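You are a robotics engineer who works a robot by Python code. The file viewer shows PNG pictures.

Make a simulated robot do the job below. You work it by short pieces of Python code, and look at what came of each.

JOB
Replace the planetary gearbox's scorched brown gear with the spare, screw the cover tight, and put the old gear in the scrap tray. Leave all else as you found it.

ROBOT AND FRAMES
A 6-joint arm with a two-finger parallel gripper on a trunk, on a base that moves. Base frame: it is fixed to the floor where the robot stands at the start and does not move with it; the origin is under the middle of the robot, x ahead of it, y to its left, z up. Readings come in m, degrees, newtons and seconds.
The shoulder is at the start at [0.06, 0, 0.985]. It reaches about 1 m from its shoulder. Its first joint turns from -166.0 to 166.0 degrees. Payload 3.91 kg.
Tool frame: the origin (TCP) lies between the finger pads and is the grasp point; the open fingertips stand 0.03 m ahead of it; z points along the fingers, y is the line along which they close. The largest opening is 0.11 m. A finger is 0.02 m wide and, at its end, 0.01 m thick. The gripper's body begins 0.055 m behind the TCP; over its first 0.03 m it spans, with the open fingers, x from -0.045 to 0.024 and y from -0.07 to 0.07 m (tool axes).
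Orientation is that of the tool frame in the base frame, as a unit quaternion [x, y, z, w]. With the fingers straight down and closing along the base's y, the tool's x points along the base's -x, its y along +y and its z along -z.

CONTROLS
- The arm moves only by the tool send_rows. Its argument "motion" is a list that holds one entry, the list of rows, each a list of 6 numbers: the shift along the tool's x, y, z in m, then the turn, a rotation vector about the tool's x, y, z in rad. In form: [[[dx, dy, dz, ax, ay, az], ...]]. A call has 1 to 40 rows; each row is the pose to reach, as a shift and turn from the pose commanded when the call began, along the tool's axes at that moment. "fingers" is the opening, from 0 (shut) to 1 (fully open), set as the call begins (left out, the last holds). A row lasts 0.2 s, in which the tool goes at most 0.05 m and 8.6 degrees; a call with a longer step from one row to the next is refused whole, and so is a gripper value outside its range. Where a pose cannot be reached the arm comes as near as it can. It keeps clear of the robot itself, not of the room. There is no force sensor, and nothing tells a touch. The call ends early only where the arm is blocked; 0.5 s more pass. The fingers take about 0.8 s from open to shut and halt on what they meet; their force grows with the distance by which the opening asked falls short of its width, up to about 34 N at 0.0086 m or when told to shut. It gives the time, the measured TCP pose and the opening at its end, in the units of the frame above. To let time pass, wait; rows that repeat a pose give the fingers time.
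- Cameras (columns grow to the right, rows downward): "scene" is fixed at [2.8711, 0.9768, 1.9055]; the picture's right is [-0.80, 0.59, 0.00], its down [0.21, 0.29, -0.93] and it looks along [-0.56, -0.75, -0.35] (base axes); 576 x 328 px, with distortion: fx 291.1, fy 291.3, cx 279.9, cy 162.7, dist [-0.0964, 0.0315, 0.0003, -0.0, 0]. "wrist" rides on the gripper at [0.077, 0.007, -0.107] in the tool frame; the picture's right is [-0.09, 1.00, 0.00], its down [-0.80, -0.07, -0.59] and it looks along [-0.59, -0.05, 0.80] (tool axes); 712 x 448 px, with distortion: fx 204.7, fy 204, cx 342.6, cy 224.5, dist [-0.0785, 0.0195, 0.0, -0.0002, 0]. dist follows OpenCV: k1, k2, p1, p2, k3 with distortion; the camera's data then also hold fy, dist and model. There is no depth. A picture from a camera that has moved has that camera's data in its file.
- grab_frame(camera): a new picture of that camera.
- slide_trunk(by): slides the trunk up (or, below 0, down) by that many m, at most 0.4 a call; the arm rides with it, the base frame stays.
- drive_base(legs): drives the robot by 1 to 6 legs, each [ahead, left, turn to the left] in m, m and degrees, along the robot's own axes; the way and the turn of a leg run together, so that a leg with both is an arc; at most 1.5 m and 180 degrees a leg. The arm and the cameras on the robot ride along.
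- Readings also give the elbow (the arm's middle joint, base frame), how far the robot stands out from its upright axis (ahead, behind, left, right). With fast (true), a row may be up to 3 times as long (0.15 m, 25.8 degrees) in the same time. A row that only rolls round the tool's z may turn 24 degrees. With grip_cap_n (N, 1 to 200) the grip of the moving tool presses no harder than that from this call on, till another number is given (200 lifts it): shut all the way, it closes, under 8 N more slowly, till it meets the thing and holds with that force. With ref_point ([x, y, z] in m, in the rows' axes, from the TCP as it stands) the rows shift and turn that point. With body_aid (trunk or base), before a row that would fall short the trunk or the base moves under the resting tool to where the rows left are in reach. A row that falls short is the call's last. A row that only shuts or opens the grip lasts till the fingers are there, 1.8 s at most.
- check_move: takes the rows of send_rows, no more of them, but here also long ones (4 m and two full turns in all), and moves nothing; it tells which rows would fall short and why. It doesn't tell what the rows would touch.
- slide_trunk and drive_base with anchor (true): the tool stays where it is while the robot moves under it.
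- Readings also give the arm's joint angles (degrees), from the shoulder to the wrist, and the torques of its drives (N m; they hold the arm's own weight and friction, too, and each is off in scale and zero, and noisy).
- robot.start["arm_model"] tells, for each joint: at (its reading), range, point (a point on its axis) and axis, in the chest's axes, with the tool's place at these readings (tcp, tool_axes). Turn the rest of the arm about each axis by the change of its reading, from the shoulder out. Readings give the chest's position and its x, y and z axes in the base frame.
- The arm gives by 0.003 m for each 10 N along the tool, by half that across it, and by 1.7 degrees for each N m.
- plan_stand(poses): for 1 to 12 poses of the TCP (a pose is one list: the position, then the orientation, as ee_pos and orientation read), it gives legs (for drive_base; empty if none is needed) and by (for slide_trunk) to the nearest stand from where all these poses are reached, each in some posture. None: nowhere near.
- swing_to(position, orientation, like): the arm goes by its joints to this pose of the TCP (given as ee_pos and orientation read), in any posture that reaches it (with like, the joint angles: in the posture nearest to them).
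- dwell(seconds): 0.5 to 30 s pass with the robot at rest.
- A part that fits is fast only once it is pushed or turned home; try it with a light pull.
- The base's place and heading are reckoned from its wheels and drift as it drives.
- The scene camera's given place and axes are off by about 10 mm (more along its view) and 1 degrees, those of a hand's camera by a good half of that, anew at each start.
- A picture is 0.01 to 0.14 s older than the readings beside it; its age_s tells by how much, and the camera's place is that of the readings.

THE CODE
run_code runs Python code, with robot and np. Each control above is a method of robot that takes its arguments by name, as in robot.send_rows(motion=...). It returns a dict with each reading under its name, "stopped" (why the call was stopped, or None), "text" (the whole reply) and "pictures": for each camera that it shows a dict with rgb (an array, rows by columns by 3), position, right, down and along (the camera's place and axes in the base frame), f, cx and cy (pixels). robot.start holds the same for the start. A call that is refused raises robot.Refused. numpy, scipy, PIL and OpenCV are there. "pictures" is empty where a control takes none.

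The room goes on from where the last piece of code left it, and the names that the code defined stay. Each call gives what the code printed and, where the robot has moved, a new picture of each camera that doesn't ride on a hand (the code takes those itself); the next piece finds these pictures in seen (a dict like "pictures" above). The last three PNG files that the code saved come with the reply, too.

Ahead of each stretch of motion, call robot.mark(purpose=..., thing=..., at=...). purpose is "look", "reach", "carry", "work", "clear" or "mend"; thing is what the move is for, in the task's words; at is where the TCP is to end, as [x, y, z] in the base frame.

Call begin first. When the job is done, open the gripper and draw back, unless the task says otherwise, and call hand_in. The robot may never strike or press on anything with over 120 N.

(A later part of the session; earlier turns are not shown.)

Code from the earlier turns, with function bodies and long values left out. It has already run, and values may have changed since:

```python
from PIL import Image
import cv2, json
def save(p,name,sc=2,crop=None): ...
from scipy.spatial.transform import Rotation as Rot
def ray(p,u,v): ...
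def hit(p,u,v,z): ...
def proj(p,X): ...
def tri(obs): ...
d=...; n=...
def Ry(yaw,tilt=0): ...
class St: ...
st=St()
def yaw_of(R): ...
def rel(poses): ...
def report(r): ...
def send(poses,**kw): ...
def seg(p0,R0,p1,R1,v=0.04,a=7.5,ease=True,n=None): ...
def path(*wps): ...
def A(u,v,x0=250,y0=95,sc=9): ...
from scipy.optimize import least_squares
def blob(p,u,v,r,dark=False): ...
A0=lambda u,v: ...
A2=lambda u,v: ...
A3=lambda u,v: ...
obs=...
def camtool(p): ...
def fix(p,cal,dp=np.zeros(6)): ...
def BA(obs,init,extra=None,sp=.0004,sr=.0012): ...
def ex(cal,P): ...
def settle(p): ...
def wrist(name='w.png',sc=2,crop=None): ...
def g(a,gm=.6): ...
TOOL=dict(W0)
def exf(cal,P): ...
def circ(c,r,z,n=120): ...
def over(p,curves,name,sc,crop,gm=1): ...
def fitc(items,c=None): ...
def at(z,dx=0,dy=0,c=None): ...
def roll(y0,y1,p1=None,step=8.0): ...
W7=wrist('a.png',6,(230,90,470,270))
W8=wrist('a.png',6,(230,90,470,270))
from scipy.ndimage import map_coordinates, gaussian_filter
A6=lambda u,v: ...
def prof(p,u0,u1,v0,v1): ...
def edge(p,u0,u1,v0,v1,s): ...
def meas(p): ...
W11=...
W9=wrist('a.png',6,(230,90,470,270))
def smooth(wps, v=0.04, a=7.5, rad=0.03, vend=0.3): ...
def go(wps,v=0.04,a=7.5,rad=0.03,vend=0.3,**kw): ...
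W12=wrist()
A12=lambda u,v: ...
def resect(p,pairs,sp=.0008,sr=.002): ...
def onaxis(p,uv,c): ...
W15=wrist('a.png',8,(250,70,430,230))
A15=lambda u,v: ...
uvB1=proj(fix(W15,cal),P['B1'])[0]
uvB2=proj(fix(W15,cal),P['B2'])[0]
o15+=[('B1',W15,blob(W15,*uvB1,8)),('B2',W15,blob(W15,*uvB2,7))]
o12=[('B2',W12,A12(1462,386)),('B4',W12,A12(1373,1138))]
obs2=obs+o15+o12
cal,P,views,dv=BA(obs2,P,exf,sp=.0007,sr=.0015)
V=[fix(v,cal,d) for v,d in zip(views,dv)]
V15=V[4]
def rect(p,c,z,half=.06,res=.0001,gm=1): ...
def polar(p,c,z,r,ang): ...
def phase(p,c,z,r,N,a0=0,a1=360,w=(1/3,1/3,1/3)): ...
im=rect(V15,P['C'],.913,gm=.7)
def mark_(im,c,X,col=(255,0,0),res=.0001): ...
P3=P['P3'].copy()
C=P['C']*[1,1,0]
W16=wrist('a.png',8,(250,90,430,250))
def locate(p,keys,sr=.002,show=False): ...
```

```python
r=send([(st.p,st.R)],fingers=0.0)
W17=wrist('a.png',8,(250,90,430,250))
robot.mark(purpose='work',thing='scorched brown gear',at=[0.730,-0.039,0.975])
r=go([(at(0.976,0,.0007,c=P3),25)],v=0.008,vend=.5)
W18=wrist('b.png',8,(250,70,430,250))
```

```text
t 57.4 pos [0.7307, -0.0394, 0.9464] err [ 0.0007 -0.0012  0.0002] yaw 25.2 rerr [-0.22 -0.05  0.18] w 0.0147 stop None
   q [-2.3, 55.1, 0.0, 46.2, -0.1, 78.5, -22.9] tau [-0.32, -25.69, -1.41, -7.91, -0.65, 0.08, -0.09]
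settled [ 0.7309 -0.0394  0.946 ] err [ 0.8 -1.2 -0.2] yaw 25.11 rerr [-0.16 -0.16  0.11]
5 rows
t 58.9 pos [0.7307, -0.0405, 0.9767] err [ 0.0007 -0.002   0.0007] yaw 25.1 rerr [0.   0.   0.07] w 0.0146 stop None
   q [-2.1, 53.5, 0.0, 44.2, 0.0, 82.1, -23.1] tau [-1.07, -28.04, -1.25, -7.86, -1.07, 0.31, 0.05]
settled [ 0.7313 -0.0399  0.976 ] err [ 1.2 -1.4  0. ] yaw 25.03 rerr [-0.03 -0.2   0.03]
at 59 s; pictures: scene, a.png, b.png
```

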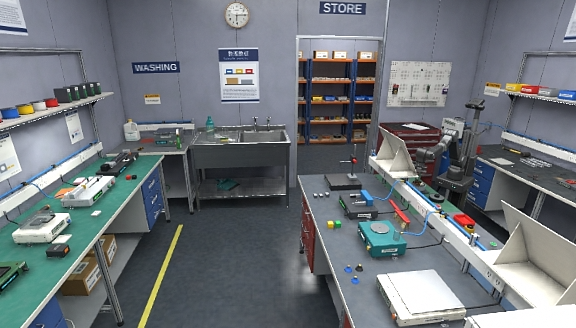

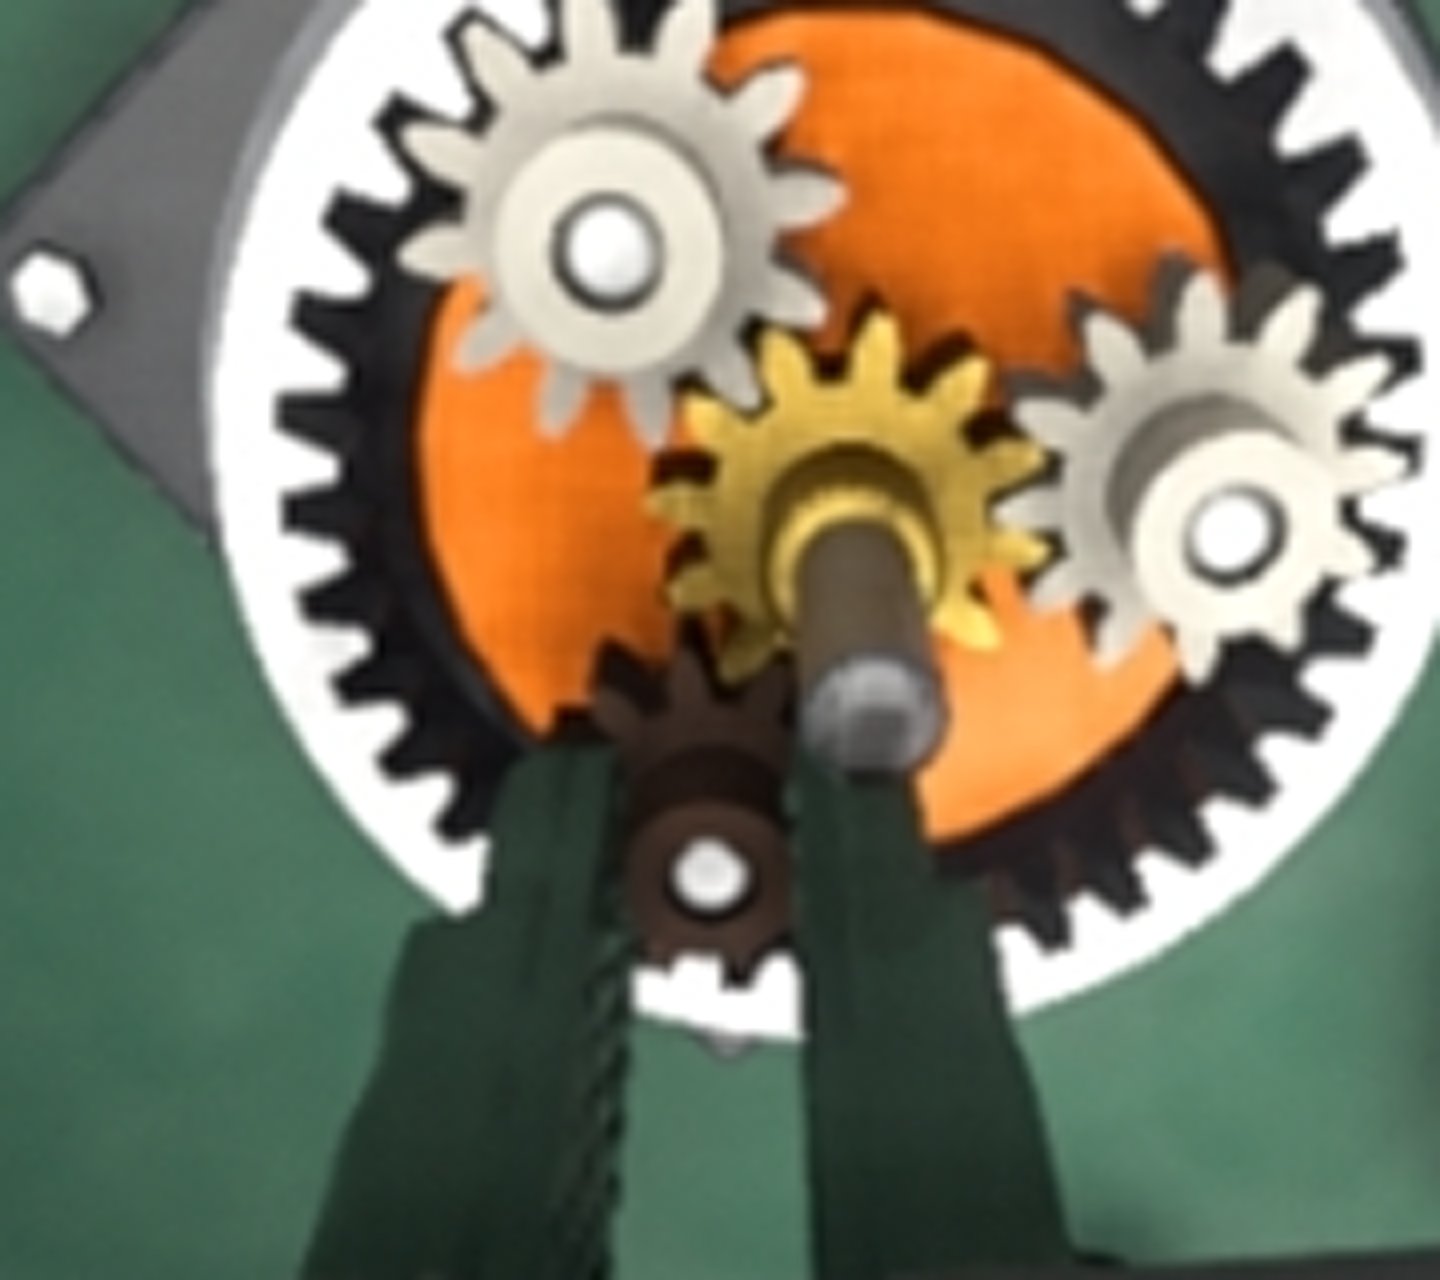

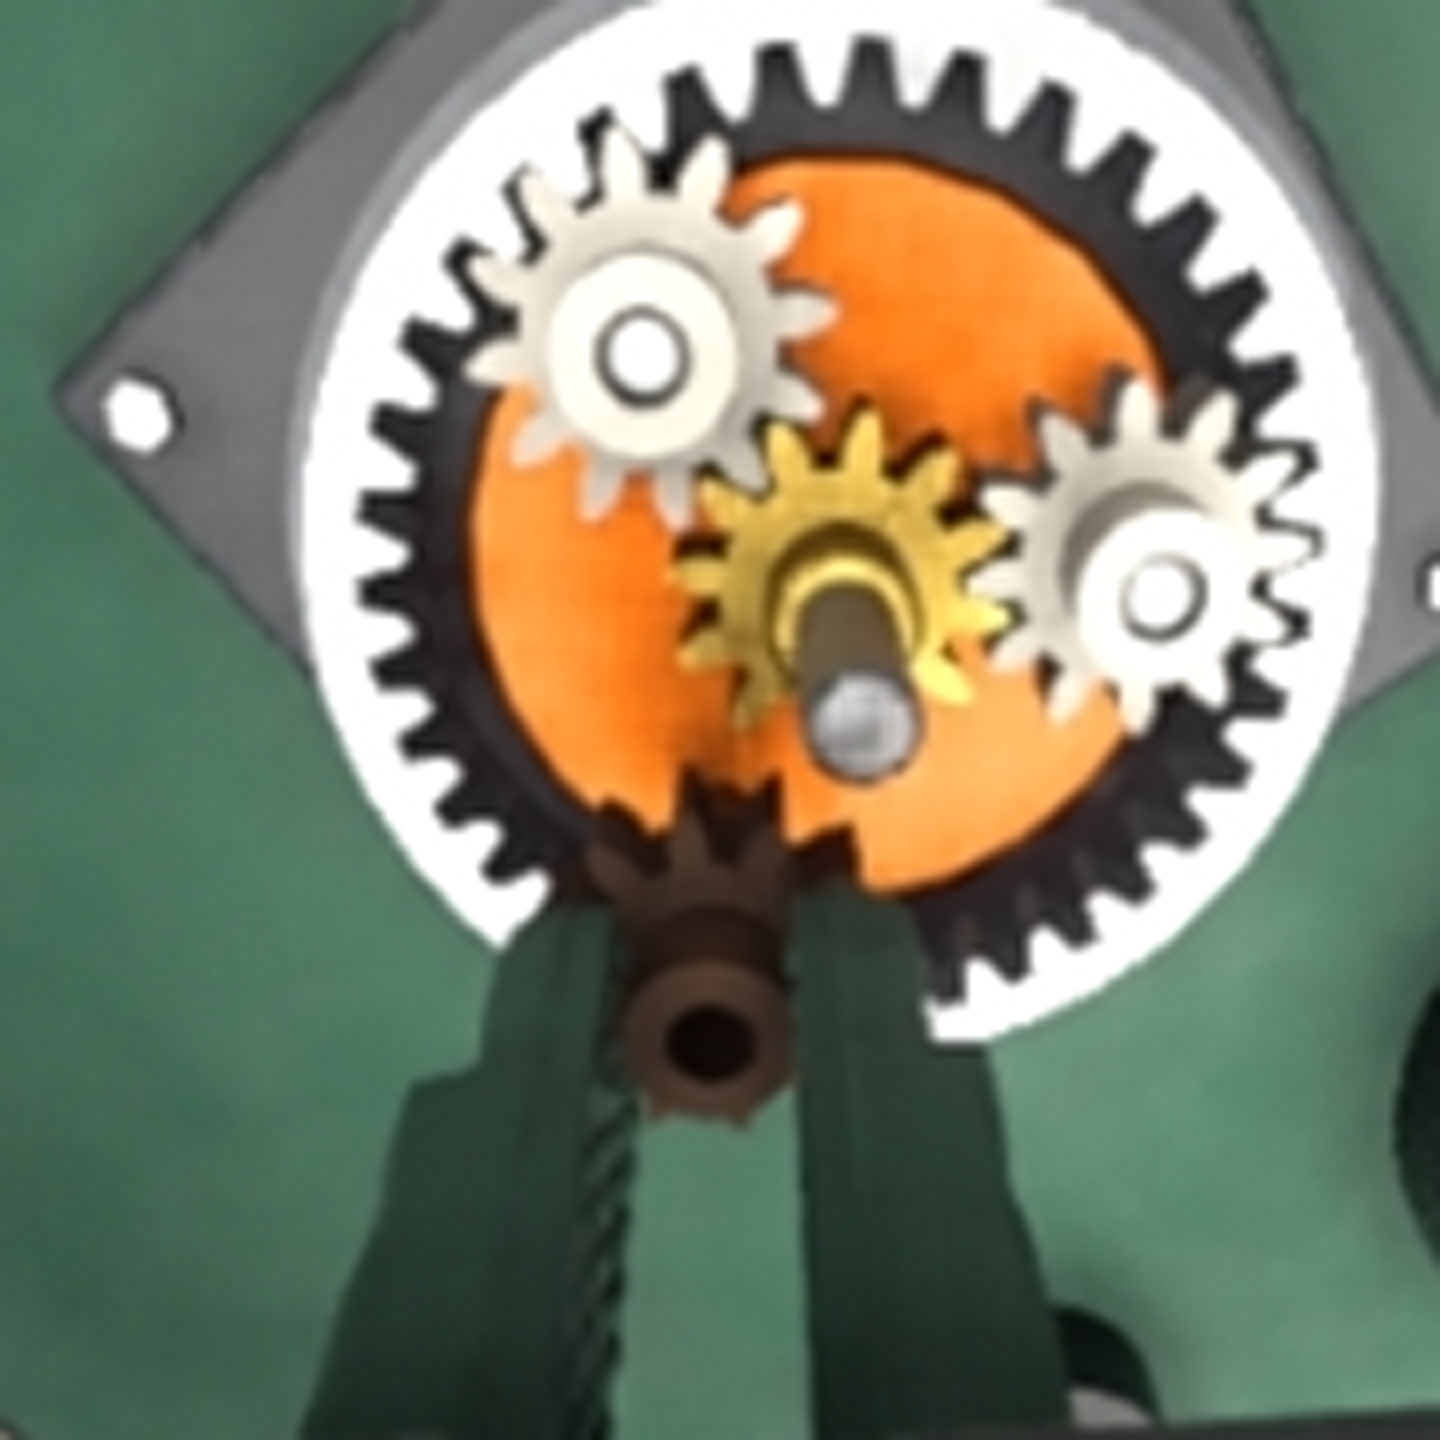

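```python
G=np.array([0.625,-0.195,0])
print('bench end',[ (hit(V[1],*uv,.848)@d).round(3) for uv in ((105,77),(200,236))], G@d, G@n)
robot.mark(purpose='carry',thing='scorched brown gear',at=[0.625,-0.195,0.892])
r=go([(at(1.015,0,.0007,c=P3),25),(at(1.0,c=G),25),(at(0.8915,c=G),25)],v=0.032,rad=[0.015,0.06],vend=.2)
W19=wrist('w.png')
```

```text
bench end [np.float64(-0.022), np.float64(-0.026)] 0.1608241605567532 0.6346539130748472
13 rows
t 61.7 pos [0.6254, -0.1962, 0.8935] err [ 0.0004 -0.0012  0.002 ] yaw 25.1 rerr [0.   0.   0.07] w 0.0146 stop None
   q [12.9, 49.1, 0.0, 67.4, 0.1, 63.3, -38.2] tau [-0.23, -23.57, -1.18, -5.46, -1.01, 0.04, 0.04]
settled [ 0.6245 -0.1965  0.8915] err [-0.5 -1.5 -0. ] yaw 25.12 rerr [ 0.05 -0.2   0.12]
at 62 s; pictures: scene, w.png
```

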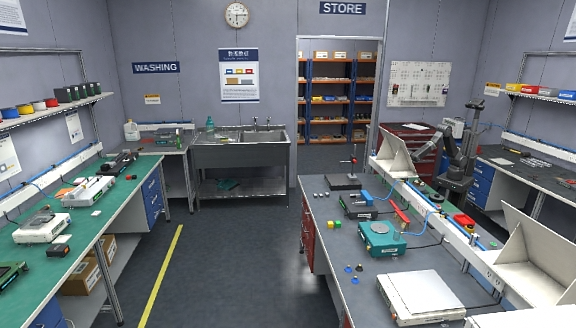

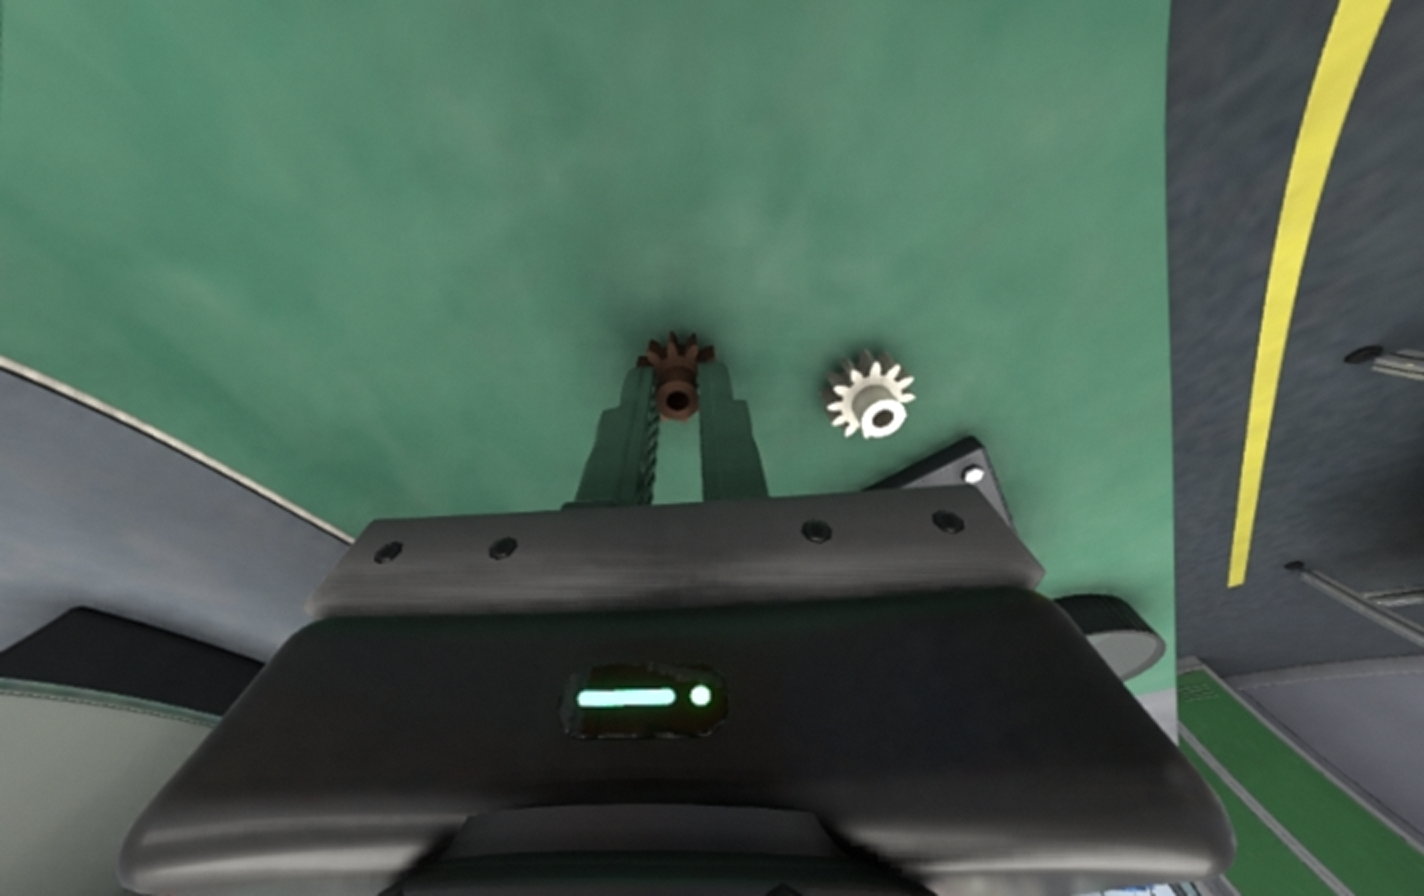

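```python
st.p=st.p+np.array([.0003,-.0014,.0001])
G=st.p*[1,1,0]
q=fix(W19,cal); uv=blob(W19,441,209,6,True); uv=blob(W19,*uv,6,True); print(hit(q,*uv,.871),tri([(q,*uv),(V[3],*A3(929,1082)),(V[1],*A(207,424))]),[phase(q,hit(q,*uv,.871),z,.0155,12) for z in (.857,.859,.861)])
S=P['S']*[1,1,0]
robot.mark(purpose='clear',thing='scorched brown gear',at=[G[0],G[1],0.92])
r=send([(at(0.8925,c=G),st.R)],fingers=0.27)
robot.mark(purpose='reach',thing='spare gear',at=[S[0],S[1],0.892])
r=go([(at(0.93,c=G),25),(at(0.93,c=S),25),(at(0.8925,c=S),25)],v=0.022,rad=0.02)
W20=wrist('a.png',8,(250,110,430,250))
```

```text
[ 0.60442627 -0.1237504   0.871     ] (array([ 0.60425507, -0.1229954 ,  0.87042923]), [np.float64(0.0005042325476538427), np.float64(0.00030784607709575406), np.float64(0.00021561081175475917)]) [(np.float64(28.9), np.float64(16.2)), (np.float64(28.8), np.float64(37.0)), (np.float64(28.4), np.float64(23.7))]
t 62.5 pos [0.6253, -0.1961, 0.8931] err [0.     0.0003 0.0006] yaw 25.1 rerr [0.   0.   0.07] w 0.0297 stop None
   q [12.9, 49.1, 0.0, 67.5, 0.1, 63.2, -38.2] tau [-0.77, -25.51, -1.75, -7.0, -0.89, 0.19, 0.05]
9 rows
t 64.7 pos [0.6037, -0.1224, 0.8911] err [-0.0002  0.0004 -0.0014] yaw 25.1 rerr [0.   0.   0.07] w 0.0297 stop None
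   q [6.0, 44.8, 0.0, 76.1, 0.0, 58.9, -31.2] tau [-1.19, -22.28, -1.02, -5.63, -0.89, -0.01, 0.11]
settled [ 0.6015 -0.1238  0.8914] err [-2.5 -1.  -1.1] yaw 25.08 rerr [ 0.03 -0.22  0.08]
at 65 s; pictures: scene, a.png
```

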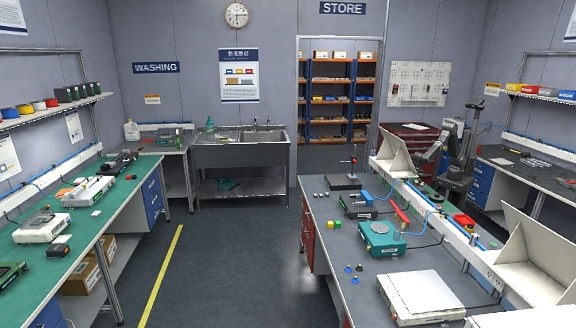

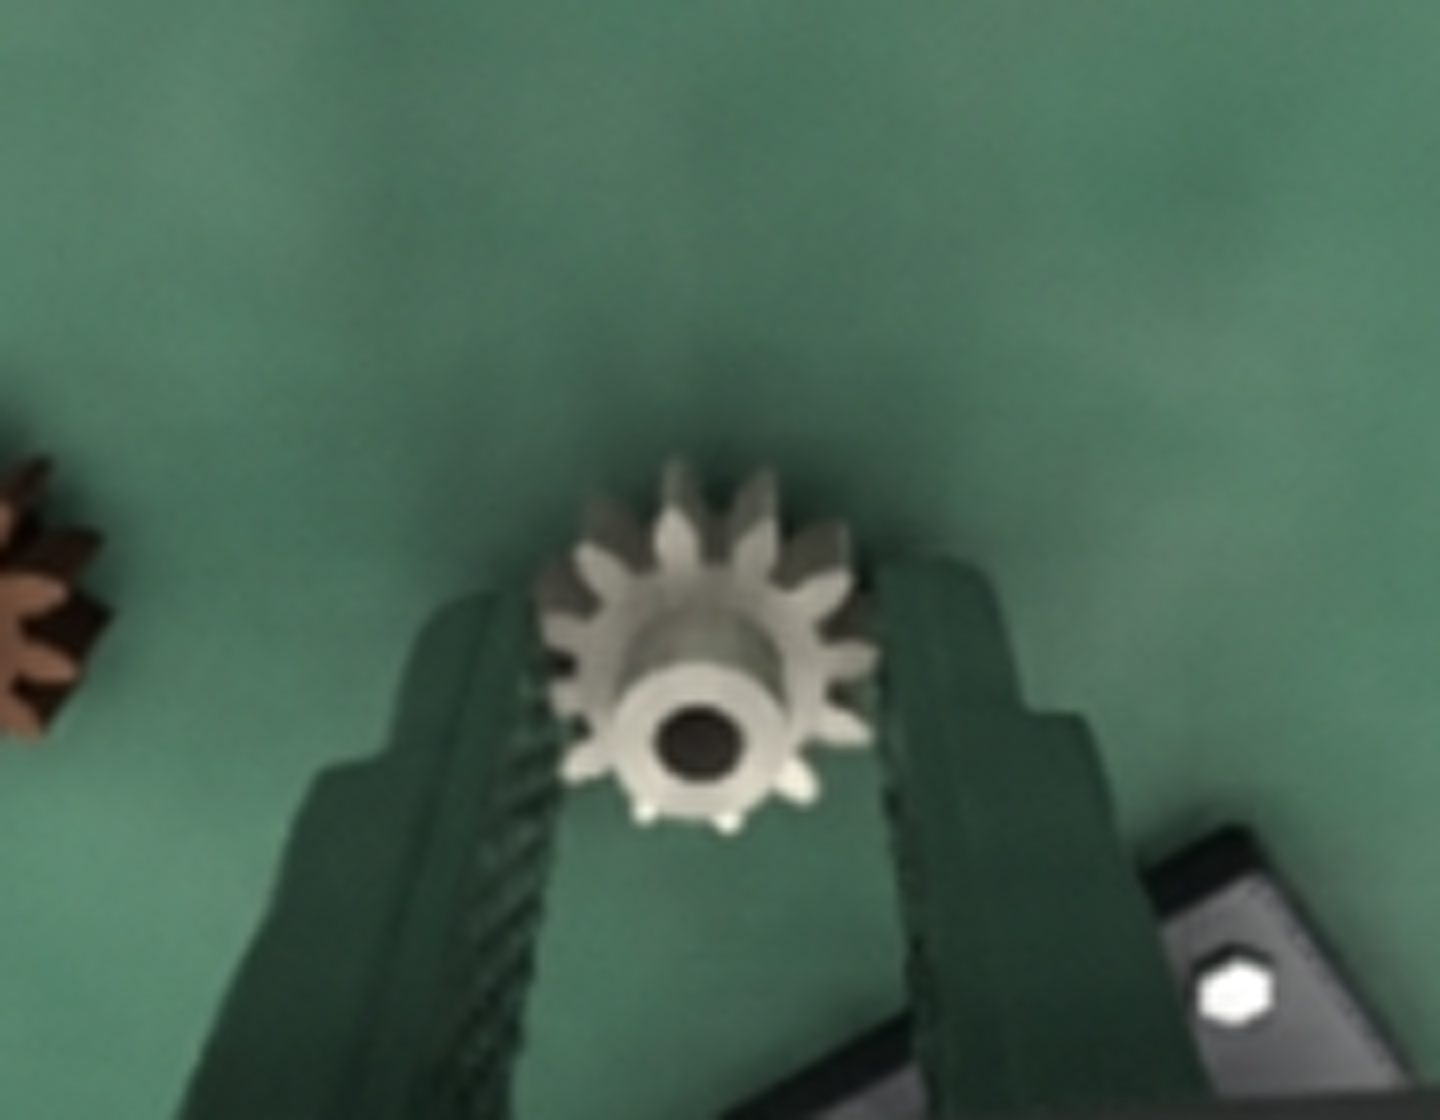

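```python
r=send([(st.p+[.0012,-.0003,.0003],st.R)],fingers=0.0)
W21=wrist('a.png',8,(250,110,430,250))
robot.mark(purpose='carry',thing='spare gear',at=[0.730,-0.039,0.975])
r=go([(at(1.012,c=st.p),25),(at(1.012,c=P3),25)],v=0.034,rad=0.05)
W22=wrist('b.png',8,(250,70,430,250))
```

```text
t 65.4 pos [0.6052, -0.1218, 0.8922] err [ 0.0001  0.0013 -0.0006] yaw 25.1 rerr [0.   0.   0.07] w 0.0145 stop None
   q [6.0, 44.9, 0.0, 75.7, 0.0, 59.2, -31.2] tau [-1.02, -23.1, -1.23, -6.47, -0.83, 0.11, 0.0]
settled [ 0.6056 -0.1222  0.8913] err [ 0.4  0.9 -1.5] yaw 25.14 rerr [ 0.04 -0.17  0.14]
10 rows
t 68.0 pos [0.7291, -0.0373, 1.0117] err [-0.0009  0.0019 -0.0003] yaw 25.1 rerr [0.   0.   0.07] w 0.0145 stop None
   q [-2.3, 52.1, 0.0, 41.1, 0.0, 86.7, -22.9] tau [-0.61, -28.02, -1.23, -8.46, -0.95, 0.09, 0.06]
settled [ 0.7313 -0.0384  1.0128] err [1.3 0.8 0.8] yaw 25.09 rerr [ 0.02 -0.12  0.09]
at 68 s; pictures: scene, a.png, b.png
```

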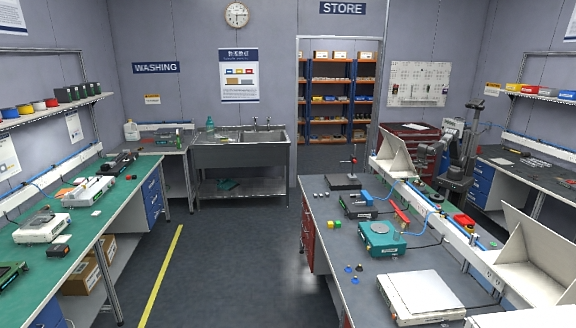

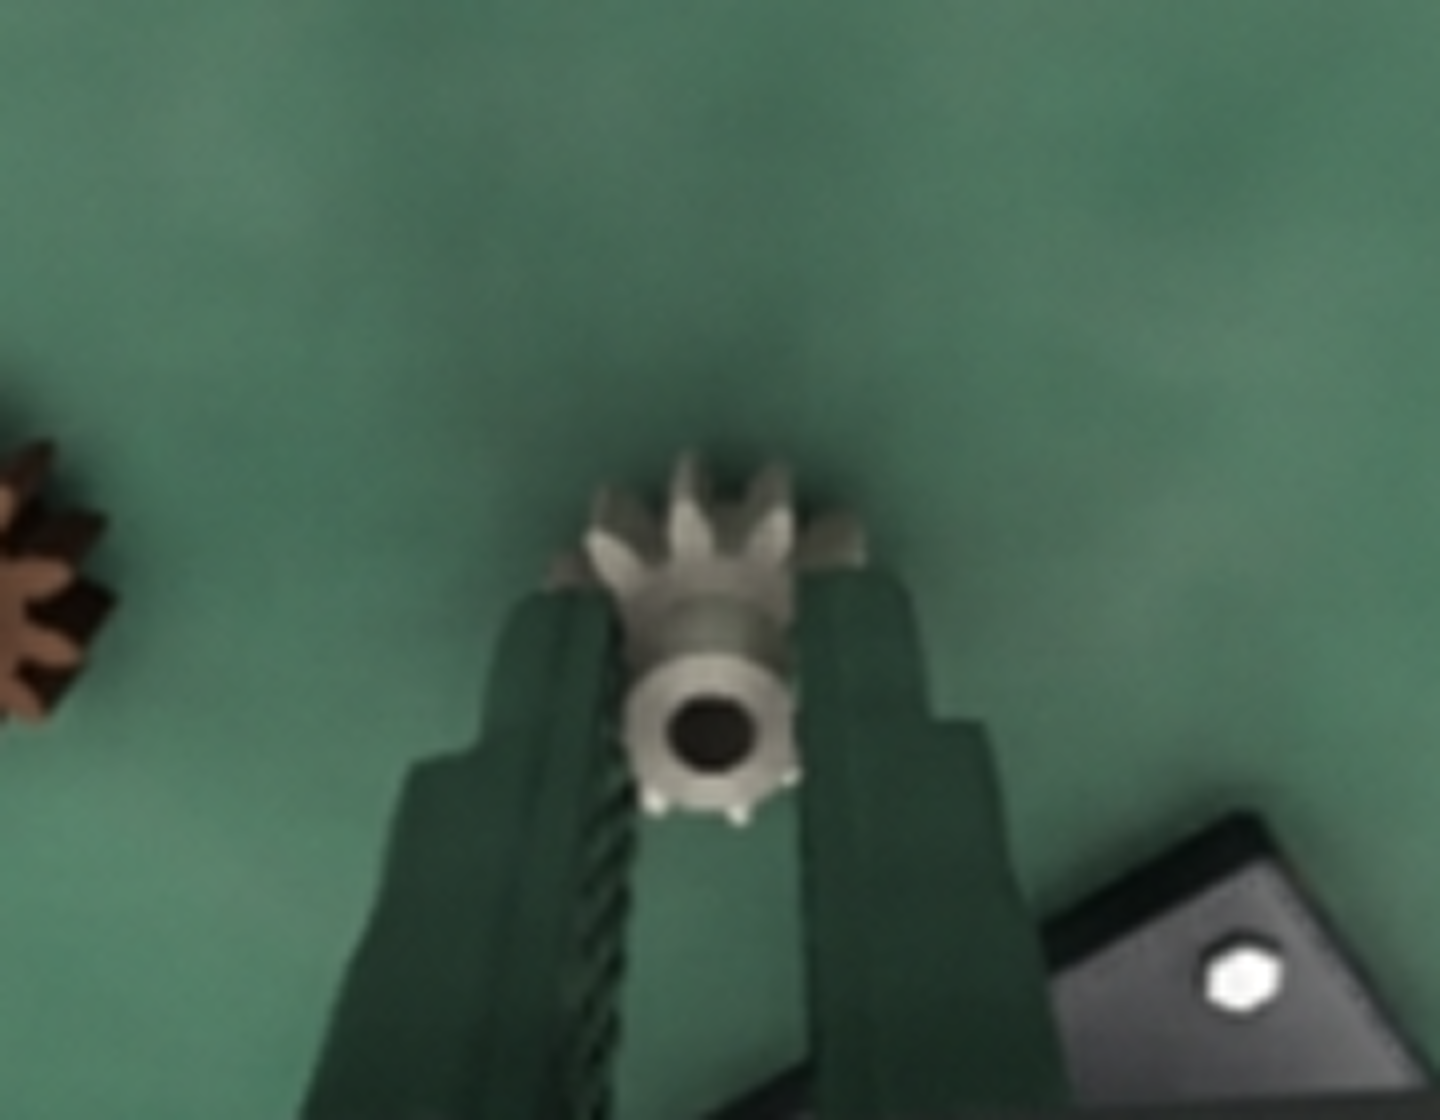

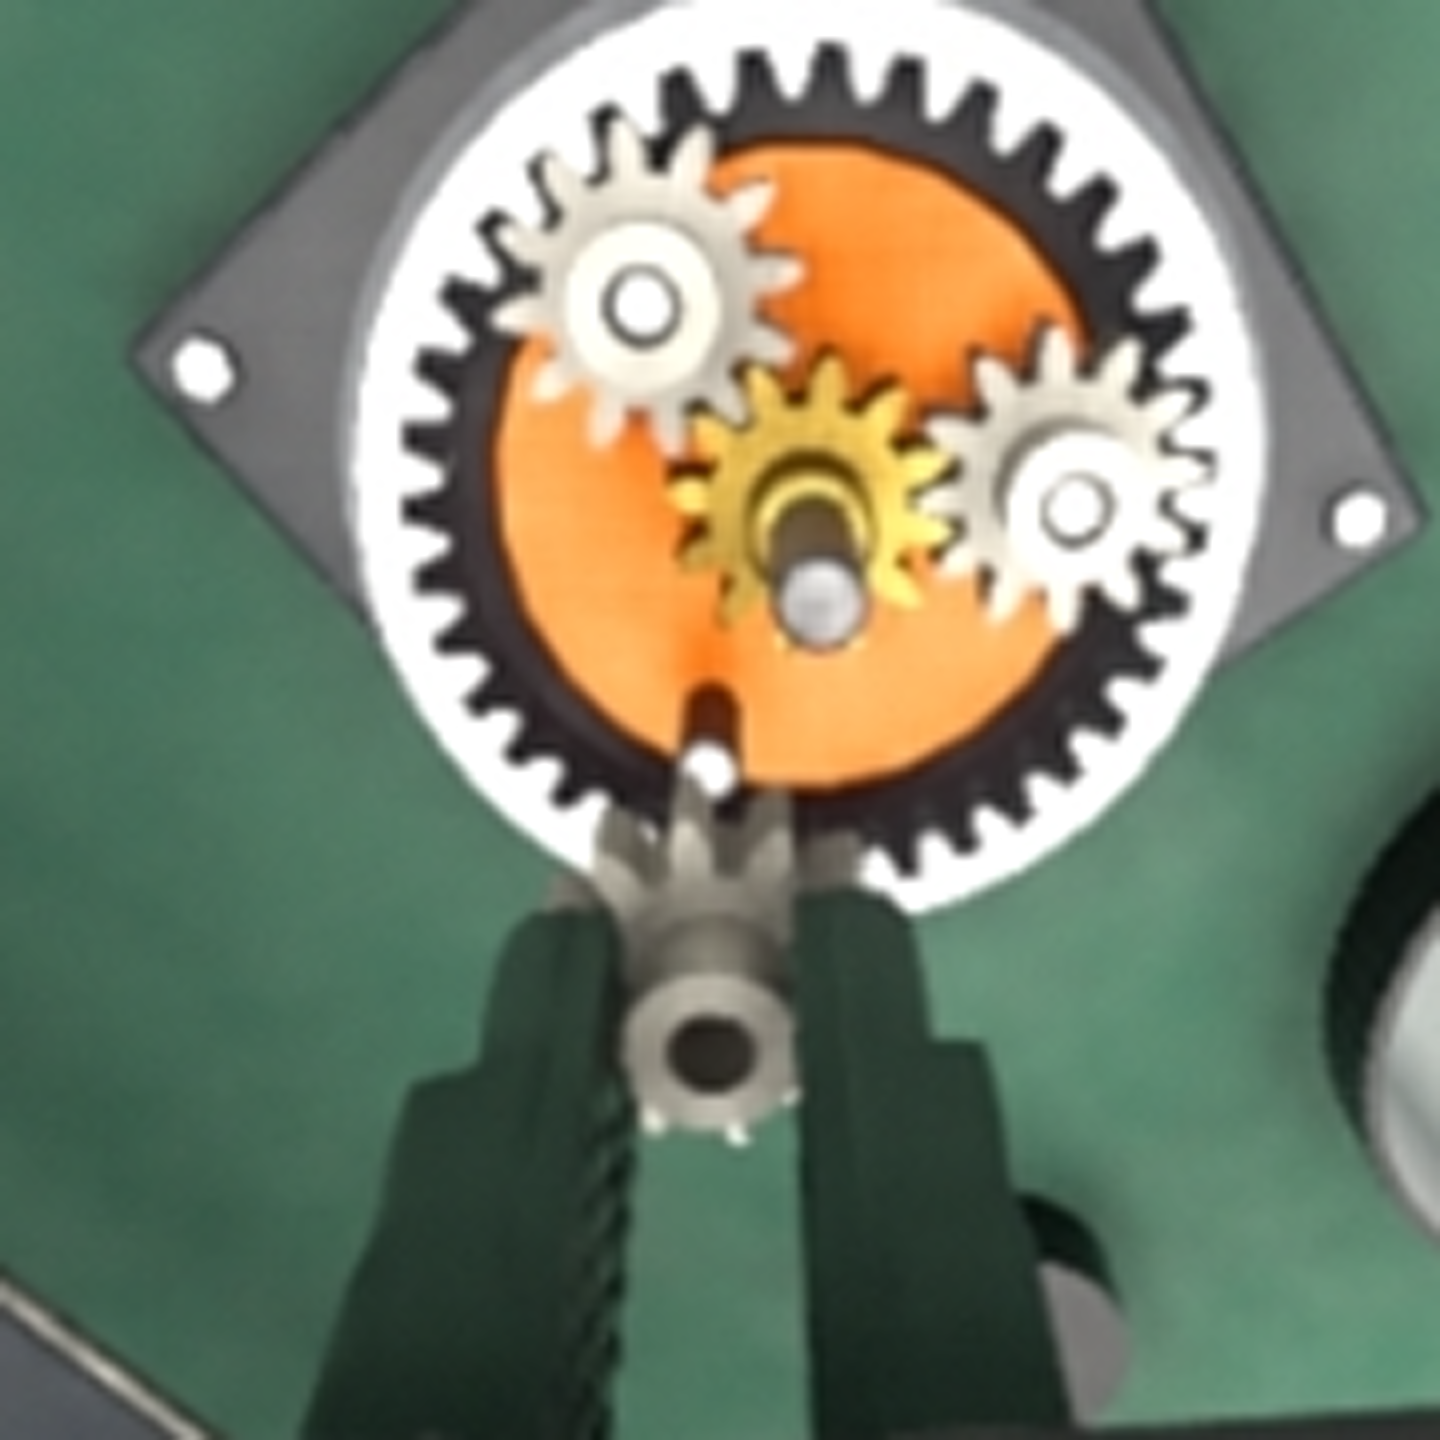

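```python
V22=locate(W22,['B1','B2','B3','C'])
A22=lambda u,v:A(u,v,250,70,8)
pins={k:hit(V22,*uv,.9236) for k,uv in dict(P1=blob(W22,*A22(1077,510),3.6),P2=blob(W22,*A22(642,305),4),P3=A22(709,768)).items()}
for k,x in pins.items(): print(k,x.round(4),((x-P[k])*1e3).round(2),np.degrees(np.arctan2(*(x-C)[1::-1])).round(2))
print('sun now',phase(V22,C,.913,.0150,12,150,210,(1,0,-1)),'before',phase(V15,C,.913,.0150,12,150,210,(1,0,-1)))
print('P1',phase(V22,pins['P1'],.913,.0155,12,190,280,(0,0,1)),'P2',phase(V22,pins['P2'],.913,.0155,12,-60,30,(0,0,1)))
im=rect(V22,C,.913,gm=.7)
for k in pins: mark_(im,C,circ(pins[k],.0175,0,60)); mark_(im,C,pins[k])
for a_ in range(12): mark_(im,C,C+.0175*np.array([np.cos(np.radians(13.5+30*a_)),np.sin(np.radians(13.5+30*a_)),0]),(0,0,255))
Image.fromarray(im).save('a.png')
# gears in the tool frame
cT=fix(TOOL,cal)
for nm,p,zt in (('brown',W18,.9462-.925),('spare',W22,.8915-.871)):
    uv=blob(p,338.5,200.5,7.5,True); uv=blob(p,*uv,7.5,True); X=hit(cT,*uv,zt); print(nm,np.round(uv,2),(X*1e3).round(2))
    print('  phase in tool',phase(cT,X,zt+.012,.0155,12,-30,30))
```

```text
resect [-1.2 -1.8 -0.7  5.8  4.  -1. ] [ 0.7 -0.1  0.4 -0.3  0.6 -0.  -1.3  0.2]
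tcp [ 0.7301 -0.0403  1.0121] rel P3 mm [ 0.1  -1.03 88.72] cmd-true [-0.1   1.03 -0.1 ]
P1 [ 0.6867 -0.013   0.9236] [ 1.07 -0.99  0.05] 117.59
P2 [ 0.684  -0.0649  0.9236] [-0.34 -0.96 -0.1 ] -121.15
P3 [ 0.7298 -0.0413  0.9236] [-0.26 -2.05  0.22] -5.48
sun now (np.float64(12.1), np.float64(9.3)) before (np.float64(10.6), np.float64(9.9))
P1 (np.float64(27.2), np.float64(43.2)) P2 (np.float64(28.6), np.float64(34.9))
brown [338.37 199.97] [ 0.41 -0.12 21.2 ]
  phase in tool (np.float64(7.8), np.float64(9.6))
spare [338.44 201.28] [-0.25 -0.12 20.5 ]
  phase in tool (np.float64(10.0), np.float64(7.9))
at 68 s; pictures: a.png
```

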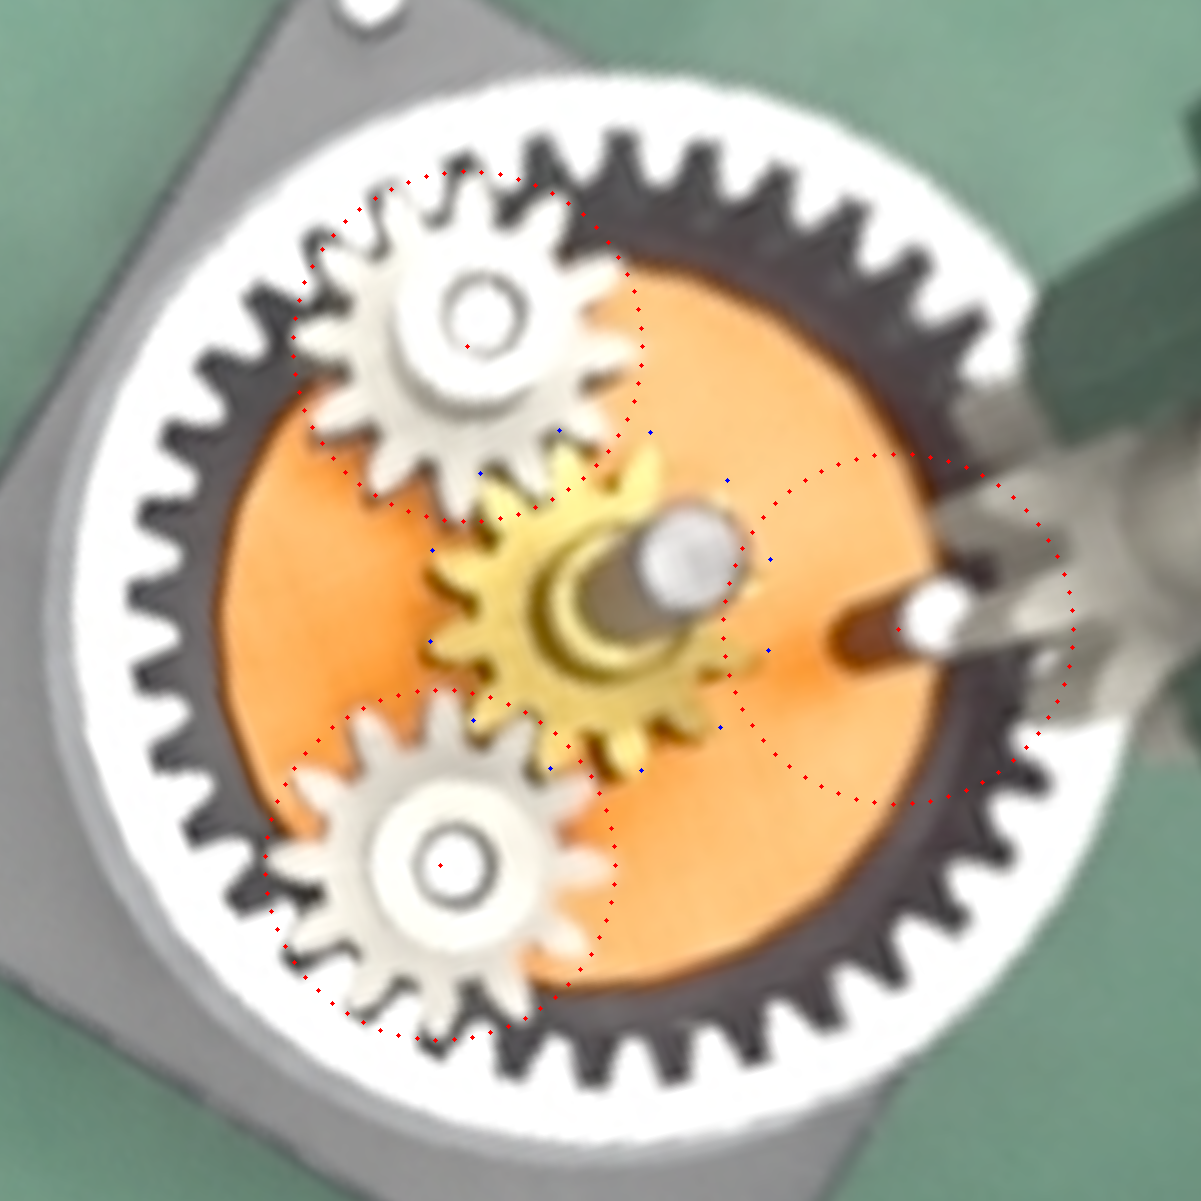

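```python
def ringpairs(q,sectors,zr=.913,r0=.0462,ph=3.4):
    out=[]
    for a0 in sectors:
        ang=np.radians(np.arange(a0,a0+20,.25)); f=np.mean([polar(q,C,zr,r_,ang)[:,2] for r_ in (r0-.0005,r0,r0+.0005)],0); f-=f.mean()
        s=(f*np.exp(1j*36*ang)).mean(); dphi=(np.degrees(np.angle(s))/36-ph+5)%10-5
        am=np.radians(a0+10); out.append((am,np.radians(dphi)*r0,abs(s)))
    return out
def locate2(p,bolts,sectors,verbose=True):
    x=np.zeros(6)
    for it in range(3):
        q=fix(p,cal,x); pairs=[]
        for k in bolts:
            uv=proj(q,P[k])[0]; rr=.0058*204/np.dot(P[k]-q['position'],q['along']); uv=blob(p,*uv,rr); uv=blob(p,*uv,rr); pairs.append((P[k],uv))
        rp=[]
        for am,dt,amp in ringpairs(q,sectors):
            t=np.array([-np.sin(am),np.cos(am),0]); X=C+[.0462*np.cos(am),.0462*np.sin(am),.913]; rp.append((X,t,proj(q,X+t*dt)[0]))
        def f(x):
            q=fix(p,cal,x)
            return np.r_[np.concatenate([(proj(q,X)[0]-uv)/.35 for X,uv in pairs]),[(hit(q,*uv,.913)-X)@t/.00015 for X,t,uv in rp],x[:3]/.001,x[3:]/.0012]
        s=least_squares(f,x,x_scale=1e-3,loss='soft_l1'); x=s.x
    q=fix(p,cal,x); q['tcp']=p['ee']+x[:3]; q['Rt']=Rot.from_rotvec(x[3:])*p['R']
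    if verbose: print('dx',(x*1e3).round(1),'res',s.fun[:-6].round(1),'\n tcp',q['tcp'].round(5),'yaw %.2f'%yaw_of(q['Rt']))
    return q
def ringcen(q,k,z=.925,r=.0037):
    # centre of the dark gap between pin and bore
    ang=np.radians(np.arange(0,360,10)); c0=P[k][:2].copy()
    def f(c): return np.mean([polar(q,c,z,r_,ang).mean() for r_ in (r-.0002,r,r+.0002)])
    gx=np.arange(-.002,.00201,.0001); M=np.array([[f(c0+[a,b]) for b in gx[::2]] for a in gx[::2]]); i,j=np.unravel_index(M.argmin(),M.shape)
    from scipy.optimize import minimize
    return minimize(lambda c:f(c*1e-3),(c0+[gx[::2][i],gx[::2][j]])*1e3,method='Nelder-Mead',options=dict(initial_simplex=(c0+[gx[::2][i],gx[::2][j]])*1e3+np.array([[0,0],[.2,0],[0,.2]]))).x*1e-3
SEC=[60,80,145,165,185,205,265,285,305]
VV={}
for nm,p in (('15',W15),('16',W16),('17',W17),('18',W18),('22',W22)):
    print(nm); q=locate2(p,['B1','B2','B3'],SEC if nm in('15','22','18') else SEC[:-1]); VV[nm]=q
    for k in ('P1','P2'):
        c_=ringcen(q,k); print('   ',k,((c_-P[k][:2])*1e3).round(2),np.degrees(np.arctan2(*(c_-C[:2])[::-1])).round(2),np.linalg.norm(c_-C[:2]).round(5))
    if nm in('15','16','17'):
        uv=blob(p,*proj(q,P['P3'])[0],6.5); print('    P3',((hit(q,*uv,.9235)-P['P3'])*1e3).round(2))
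print('P3 now',((hit(VV['22'],*A22(709,768),.9235)-P['P3'])*1e3).round(2))
```

```text
15
dx [-0.7 -0.3 -0.2  0.1 -0.1  0. ] res [ 0.3  0.1 -0.   0.6 -0.2  0.  -0.3  0.1 -0.1  0.1 -0.5 -0.1  0.6  0.1
 -0.5] 
 tcp [ 0.72855 -0.04051  0.98381] yaw 24.70
    P1 [-0.05 -0.35] 118.94 0.02973
    P2 [-0.11 -0.05] -121.67 0.03006
    P3 [-0.27 -0.2   0.12]
16
dx [ 0.3  0.6 -0.   0.1 -0.1  1.2] res [ 0.1 -0.   0.2  0.2  0.2  0.4 -0.5 -0.4 -0.   0.1 -0.2 -0.5 -0.1 -0.3] 
 tcp [ 0.73026 -0.04009  0.94576] yaw 25.05
    P1 [-0.14 -0.38] 119.11 0.02975
    P2 [-0.23 -0.09] -121.83 0.03016
    P3 [-0.15 -0.19  0.12]
17
dx [-0.3 -0.  -0.1  0.1 -0.1 -0.3] res [ 0.3  0.  -0.2  0.5 -0.2  0.3 -0.3  0.2 -0.1  0.  -0.  -0.2  0.1  0.2] 
 tcp [ 0.7306  -0.03946  0.94591] yaw 25.10
    P1 [ 0.83 -0.27] 117.35 0.02939
    P2 [-0.13  0.12] -121.87 0.02993
    P3 [ 0.12 -0.71  0.12]
18
dx [-1.7 -0.5 -0.3 -0.   0.   0.8] res [ 0.2 -0.1  0.   0.3  0.2 -0.1 -0.4 -0.2 -0.1 -0.3 -0.1 -0.3  0.1  0.1
 -0.8] 
 tcp [ 0.72962 -0.04042  0.97576] yaw 25.07
    P1 [ 0.1  -0.23] 118.57 0.02976
    P2 [-1.01  0.2 ] -123.37 0.03034
22
dx [-2.2 -0.2 -0.8 -0.1 -0.1  0.5] res [-0.1  0.2 -0.2  0.3 -0.   0.  -0.6  0.1 -0.2 -0.4  0.2 -0.1  0.2  0.1
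 -0.6] 
 tcp [ 0.72908 -0.03864  1.01197] yaw 25.11
    P1 [ 0.22 -0.18] 118.33 0.02976
    P2 [-0.97  0.14] -123.24 0.03036
P3 now [-0.95 -0.96  0.12]
at 68 s; pictures: none, as the robot has not moved
```

```python
r=go([(np.array([0.7297,-0.0401,0.9715]),25.3)],v=0.014)
W23=wrist('a.png',8,(250,70,430,250)); V23=locate2(W23,['B1','B2','B3'],SEC)
```

```text
5 rows
t 69.5 pos [0.7317, -0.0402, 0.9711] err [ 0.002  -0.0001 -0.0004] yaw 25.1 rerr [ 0.    0.   -0.23] w 0.0145 stop None
   q [-2.2, 53.8, 0.0, 44.6, 0.0, 81.4, -23.0] tau [-1.09, -28.09, -1.32, -8.37, -1.08, 0.22, 0.0]
settled [ 0.7306 -0.0398  0.9702] err [ 0.9  0.3 -1.3] yaw 25.15 rerr [ 0.01 -0.14 -0.15]
dx [-0.7 -0.4 -0.1  0.  -0.  -0.8] res [ 0.2 -0.1 -0.3  0.4 -0.1 -0.1  0.3  0.2 -0.3  0.   0.1  0.1  0.6 -0.2
  0. ] 
 tcp [ 0.72989 -0.04019  0.97009] yaw 25.11
at 69 s; pictures: scene, a.png
```

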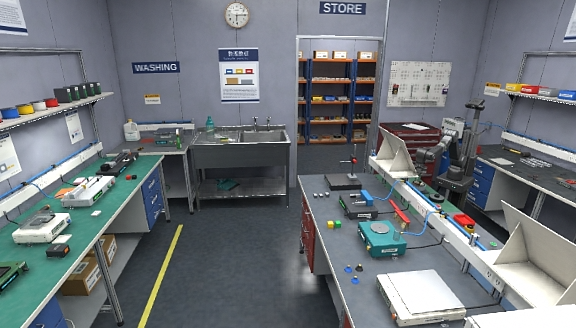

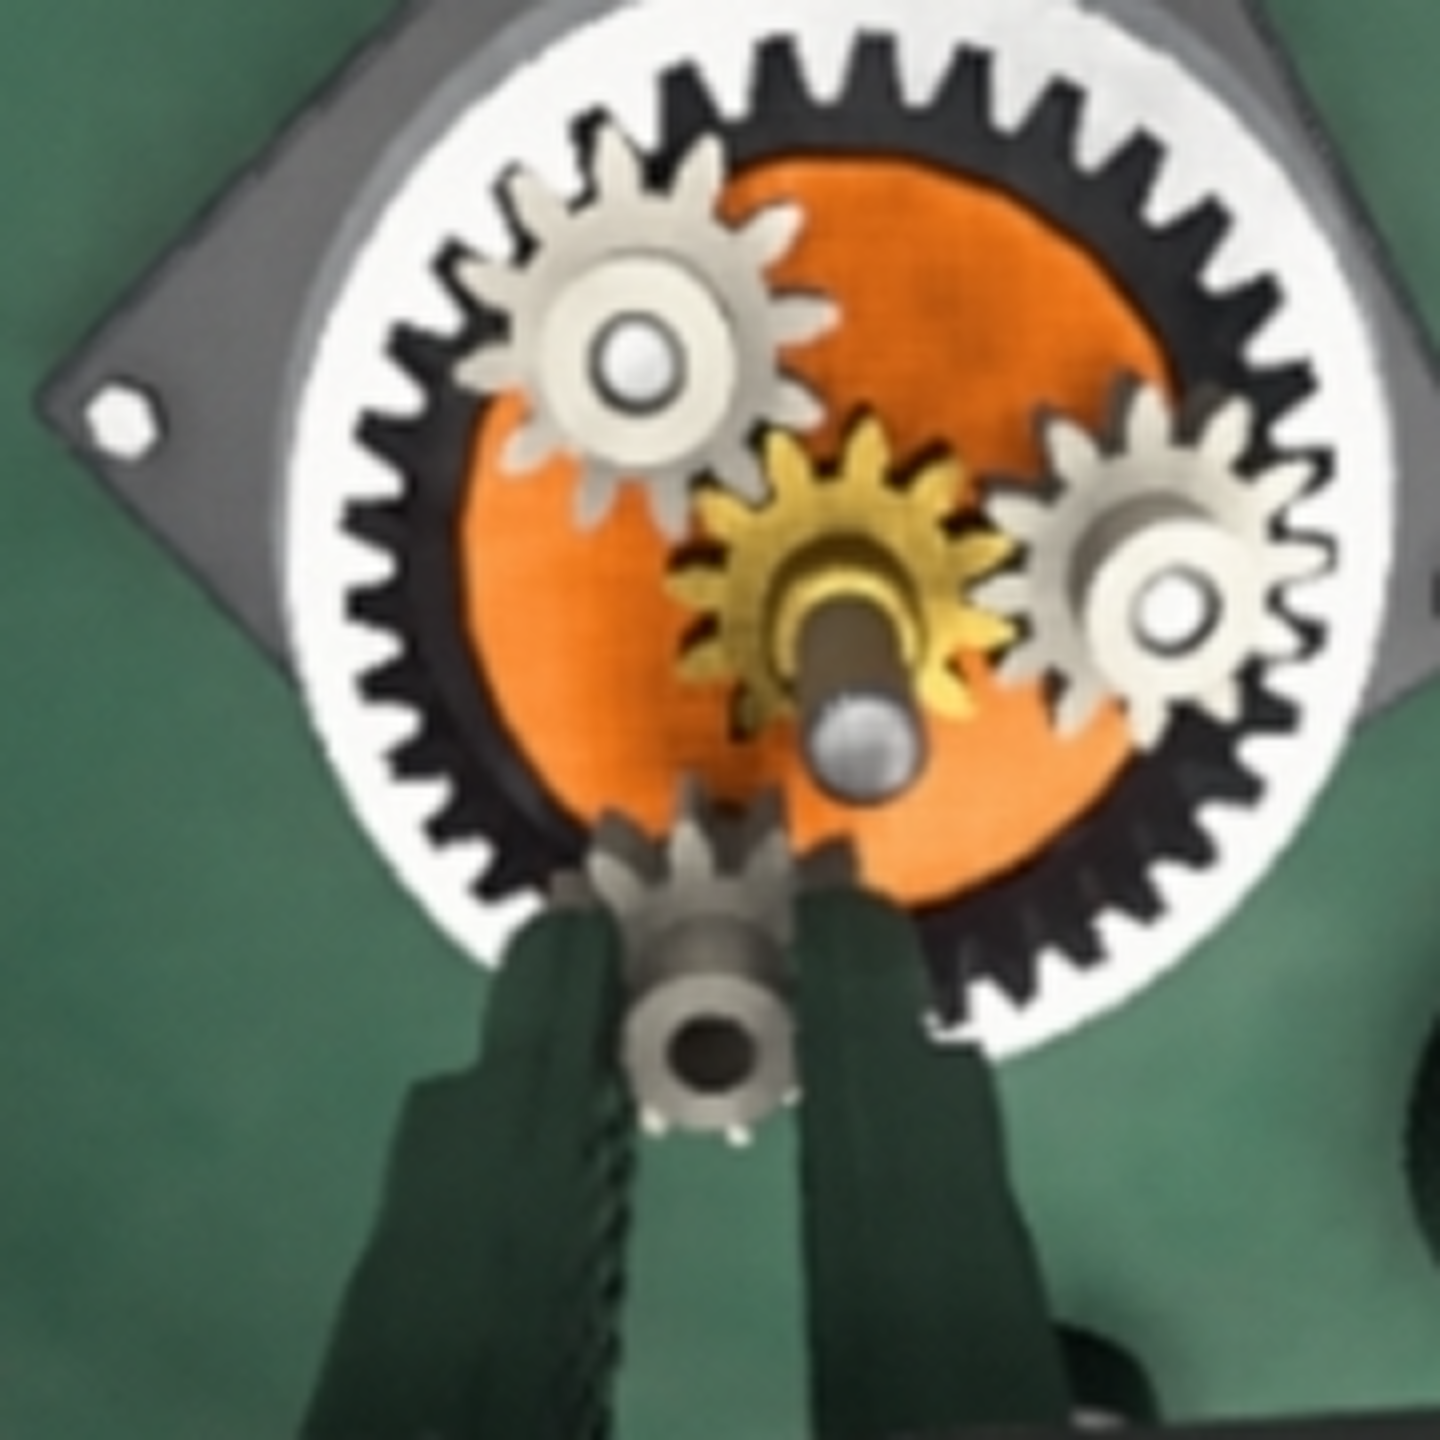

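```python
robot.mark(purpose='work',thing='spare gear',at=[0.7295,-0.0398,0.945])
r=send([(np.array([0.7292,-0.0398,z]),st.R) for z in (.9695,.967,.9645,.962,.9598)])
W24=wrist('a.png',8,(250,70,430,250)); V24=locate2(W24,['B1','B2','B3'],SEC[:-1])
```

```text
t 70.7 pos [0.73, -0.0393, 0.96] err [0.0008 0.0005 0.0002] yaw 25.1 rerr [ 0.    0.   -0.23] w 0.0145 stop None
   q [-2.2, 54.1, 0.0, 45.7, 0.0, 80.0, -23.0] tau [-0.08, -28.85, -1.14, -7.55, -0.98, 0.3, 0.04]
settled [ 0.7306 -0.0388  0.96  ] err [1.4 1.  0.2] yaw 25.04 rerr [ 0.   -0.23 -0.26]
dx [-1.5 -1.3 -0.4 -0.1  0.1  0.8] res [ 0.2 -0.3 -0.2  0.   0.3  0.3 -0.2 -0.3 -0.  -0.1 -0.3 -0.1 -0.1 -0.3] 
 tcp [ 0.72915 -0.04008  0.95956] yaw 25.08
at 71 s; pictures: scene, a.png
```

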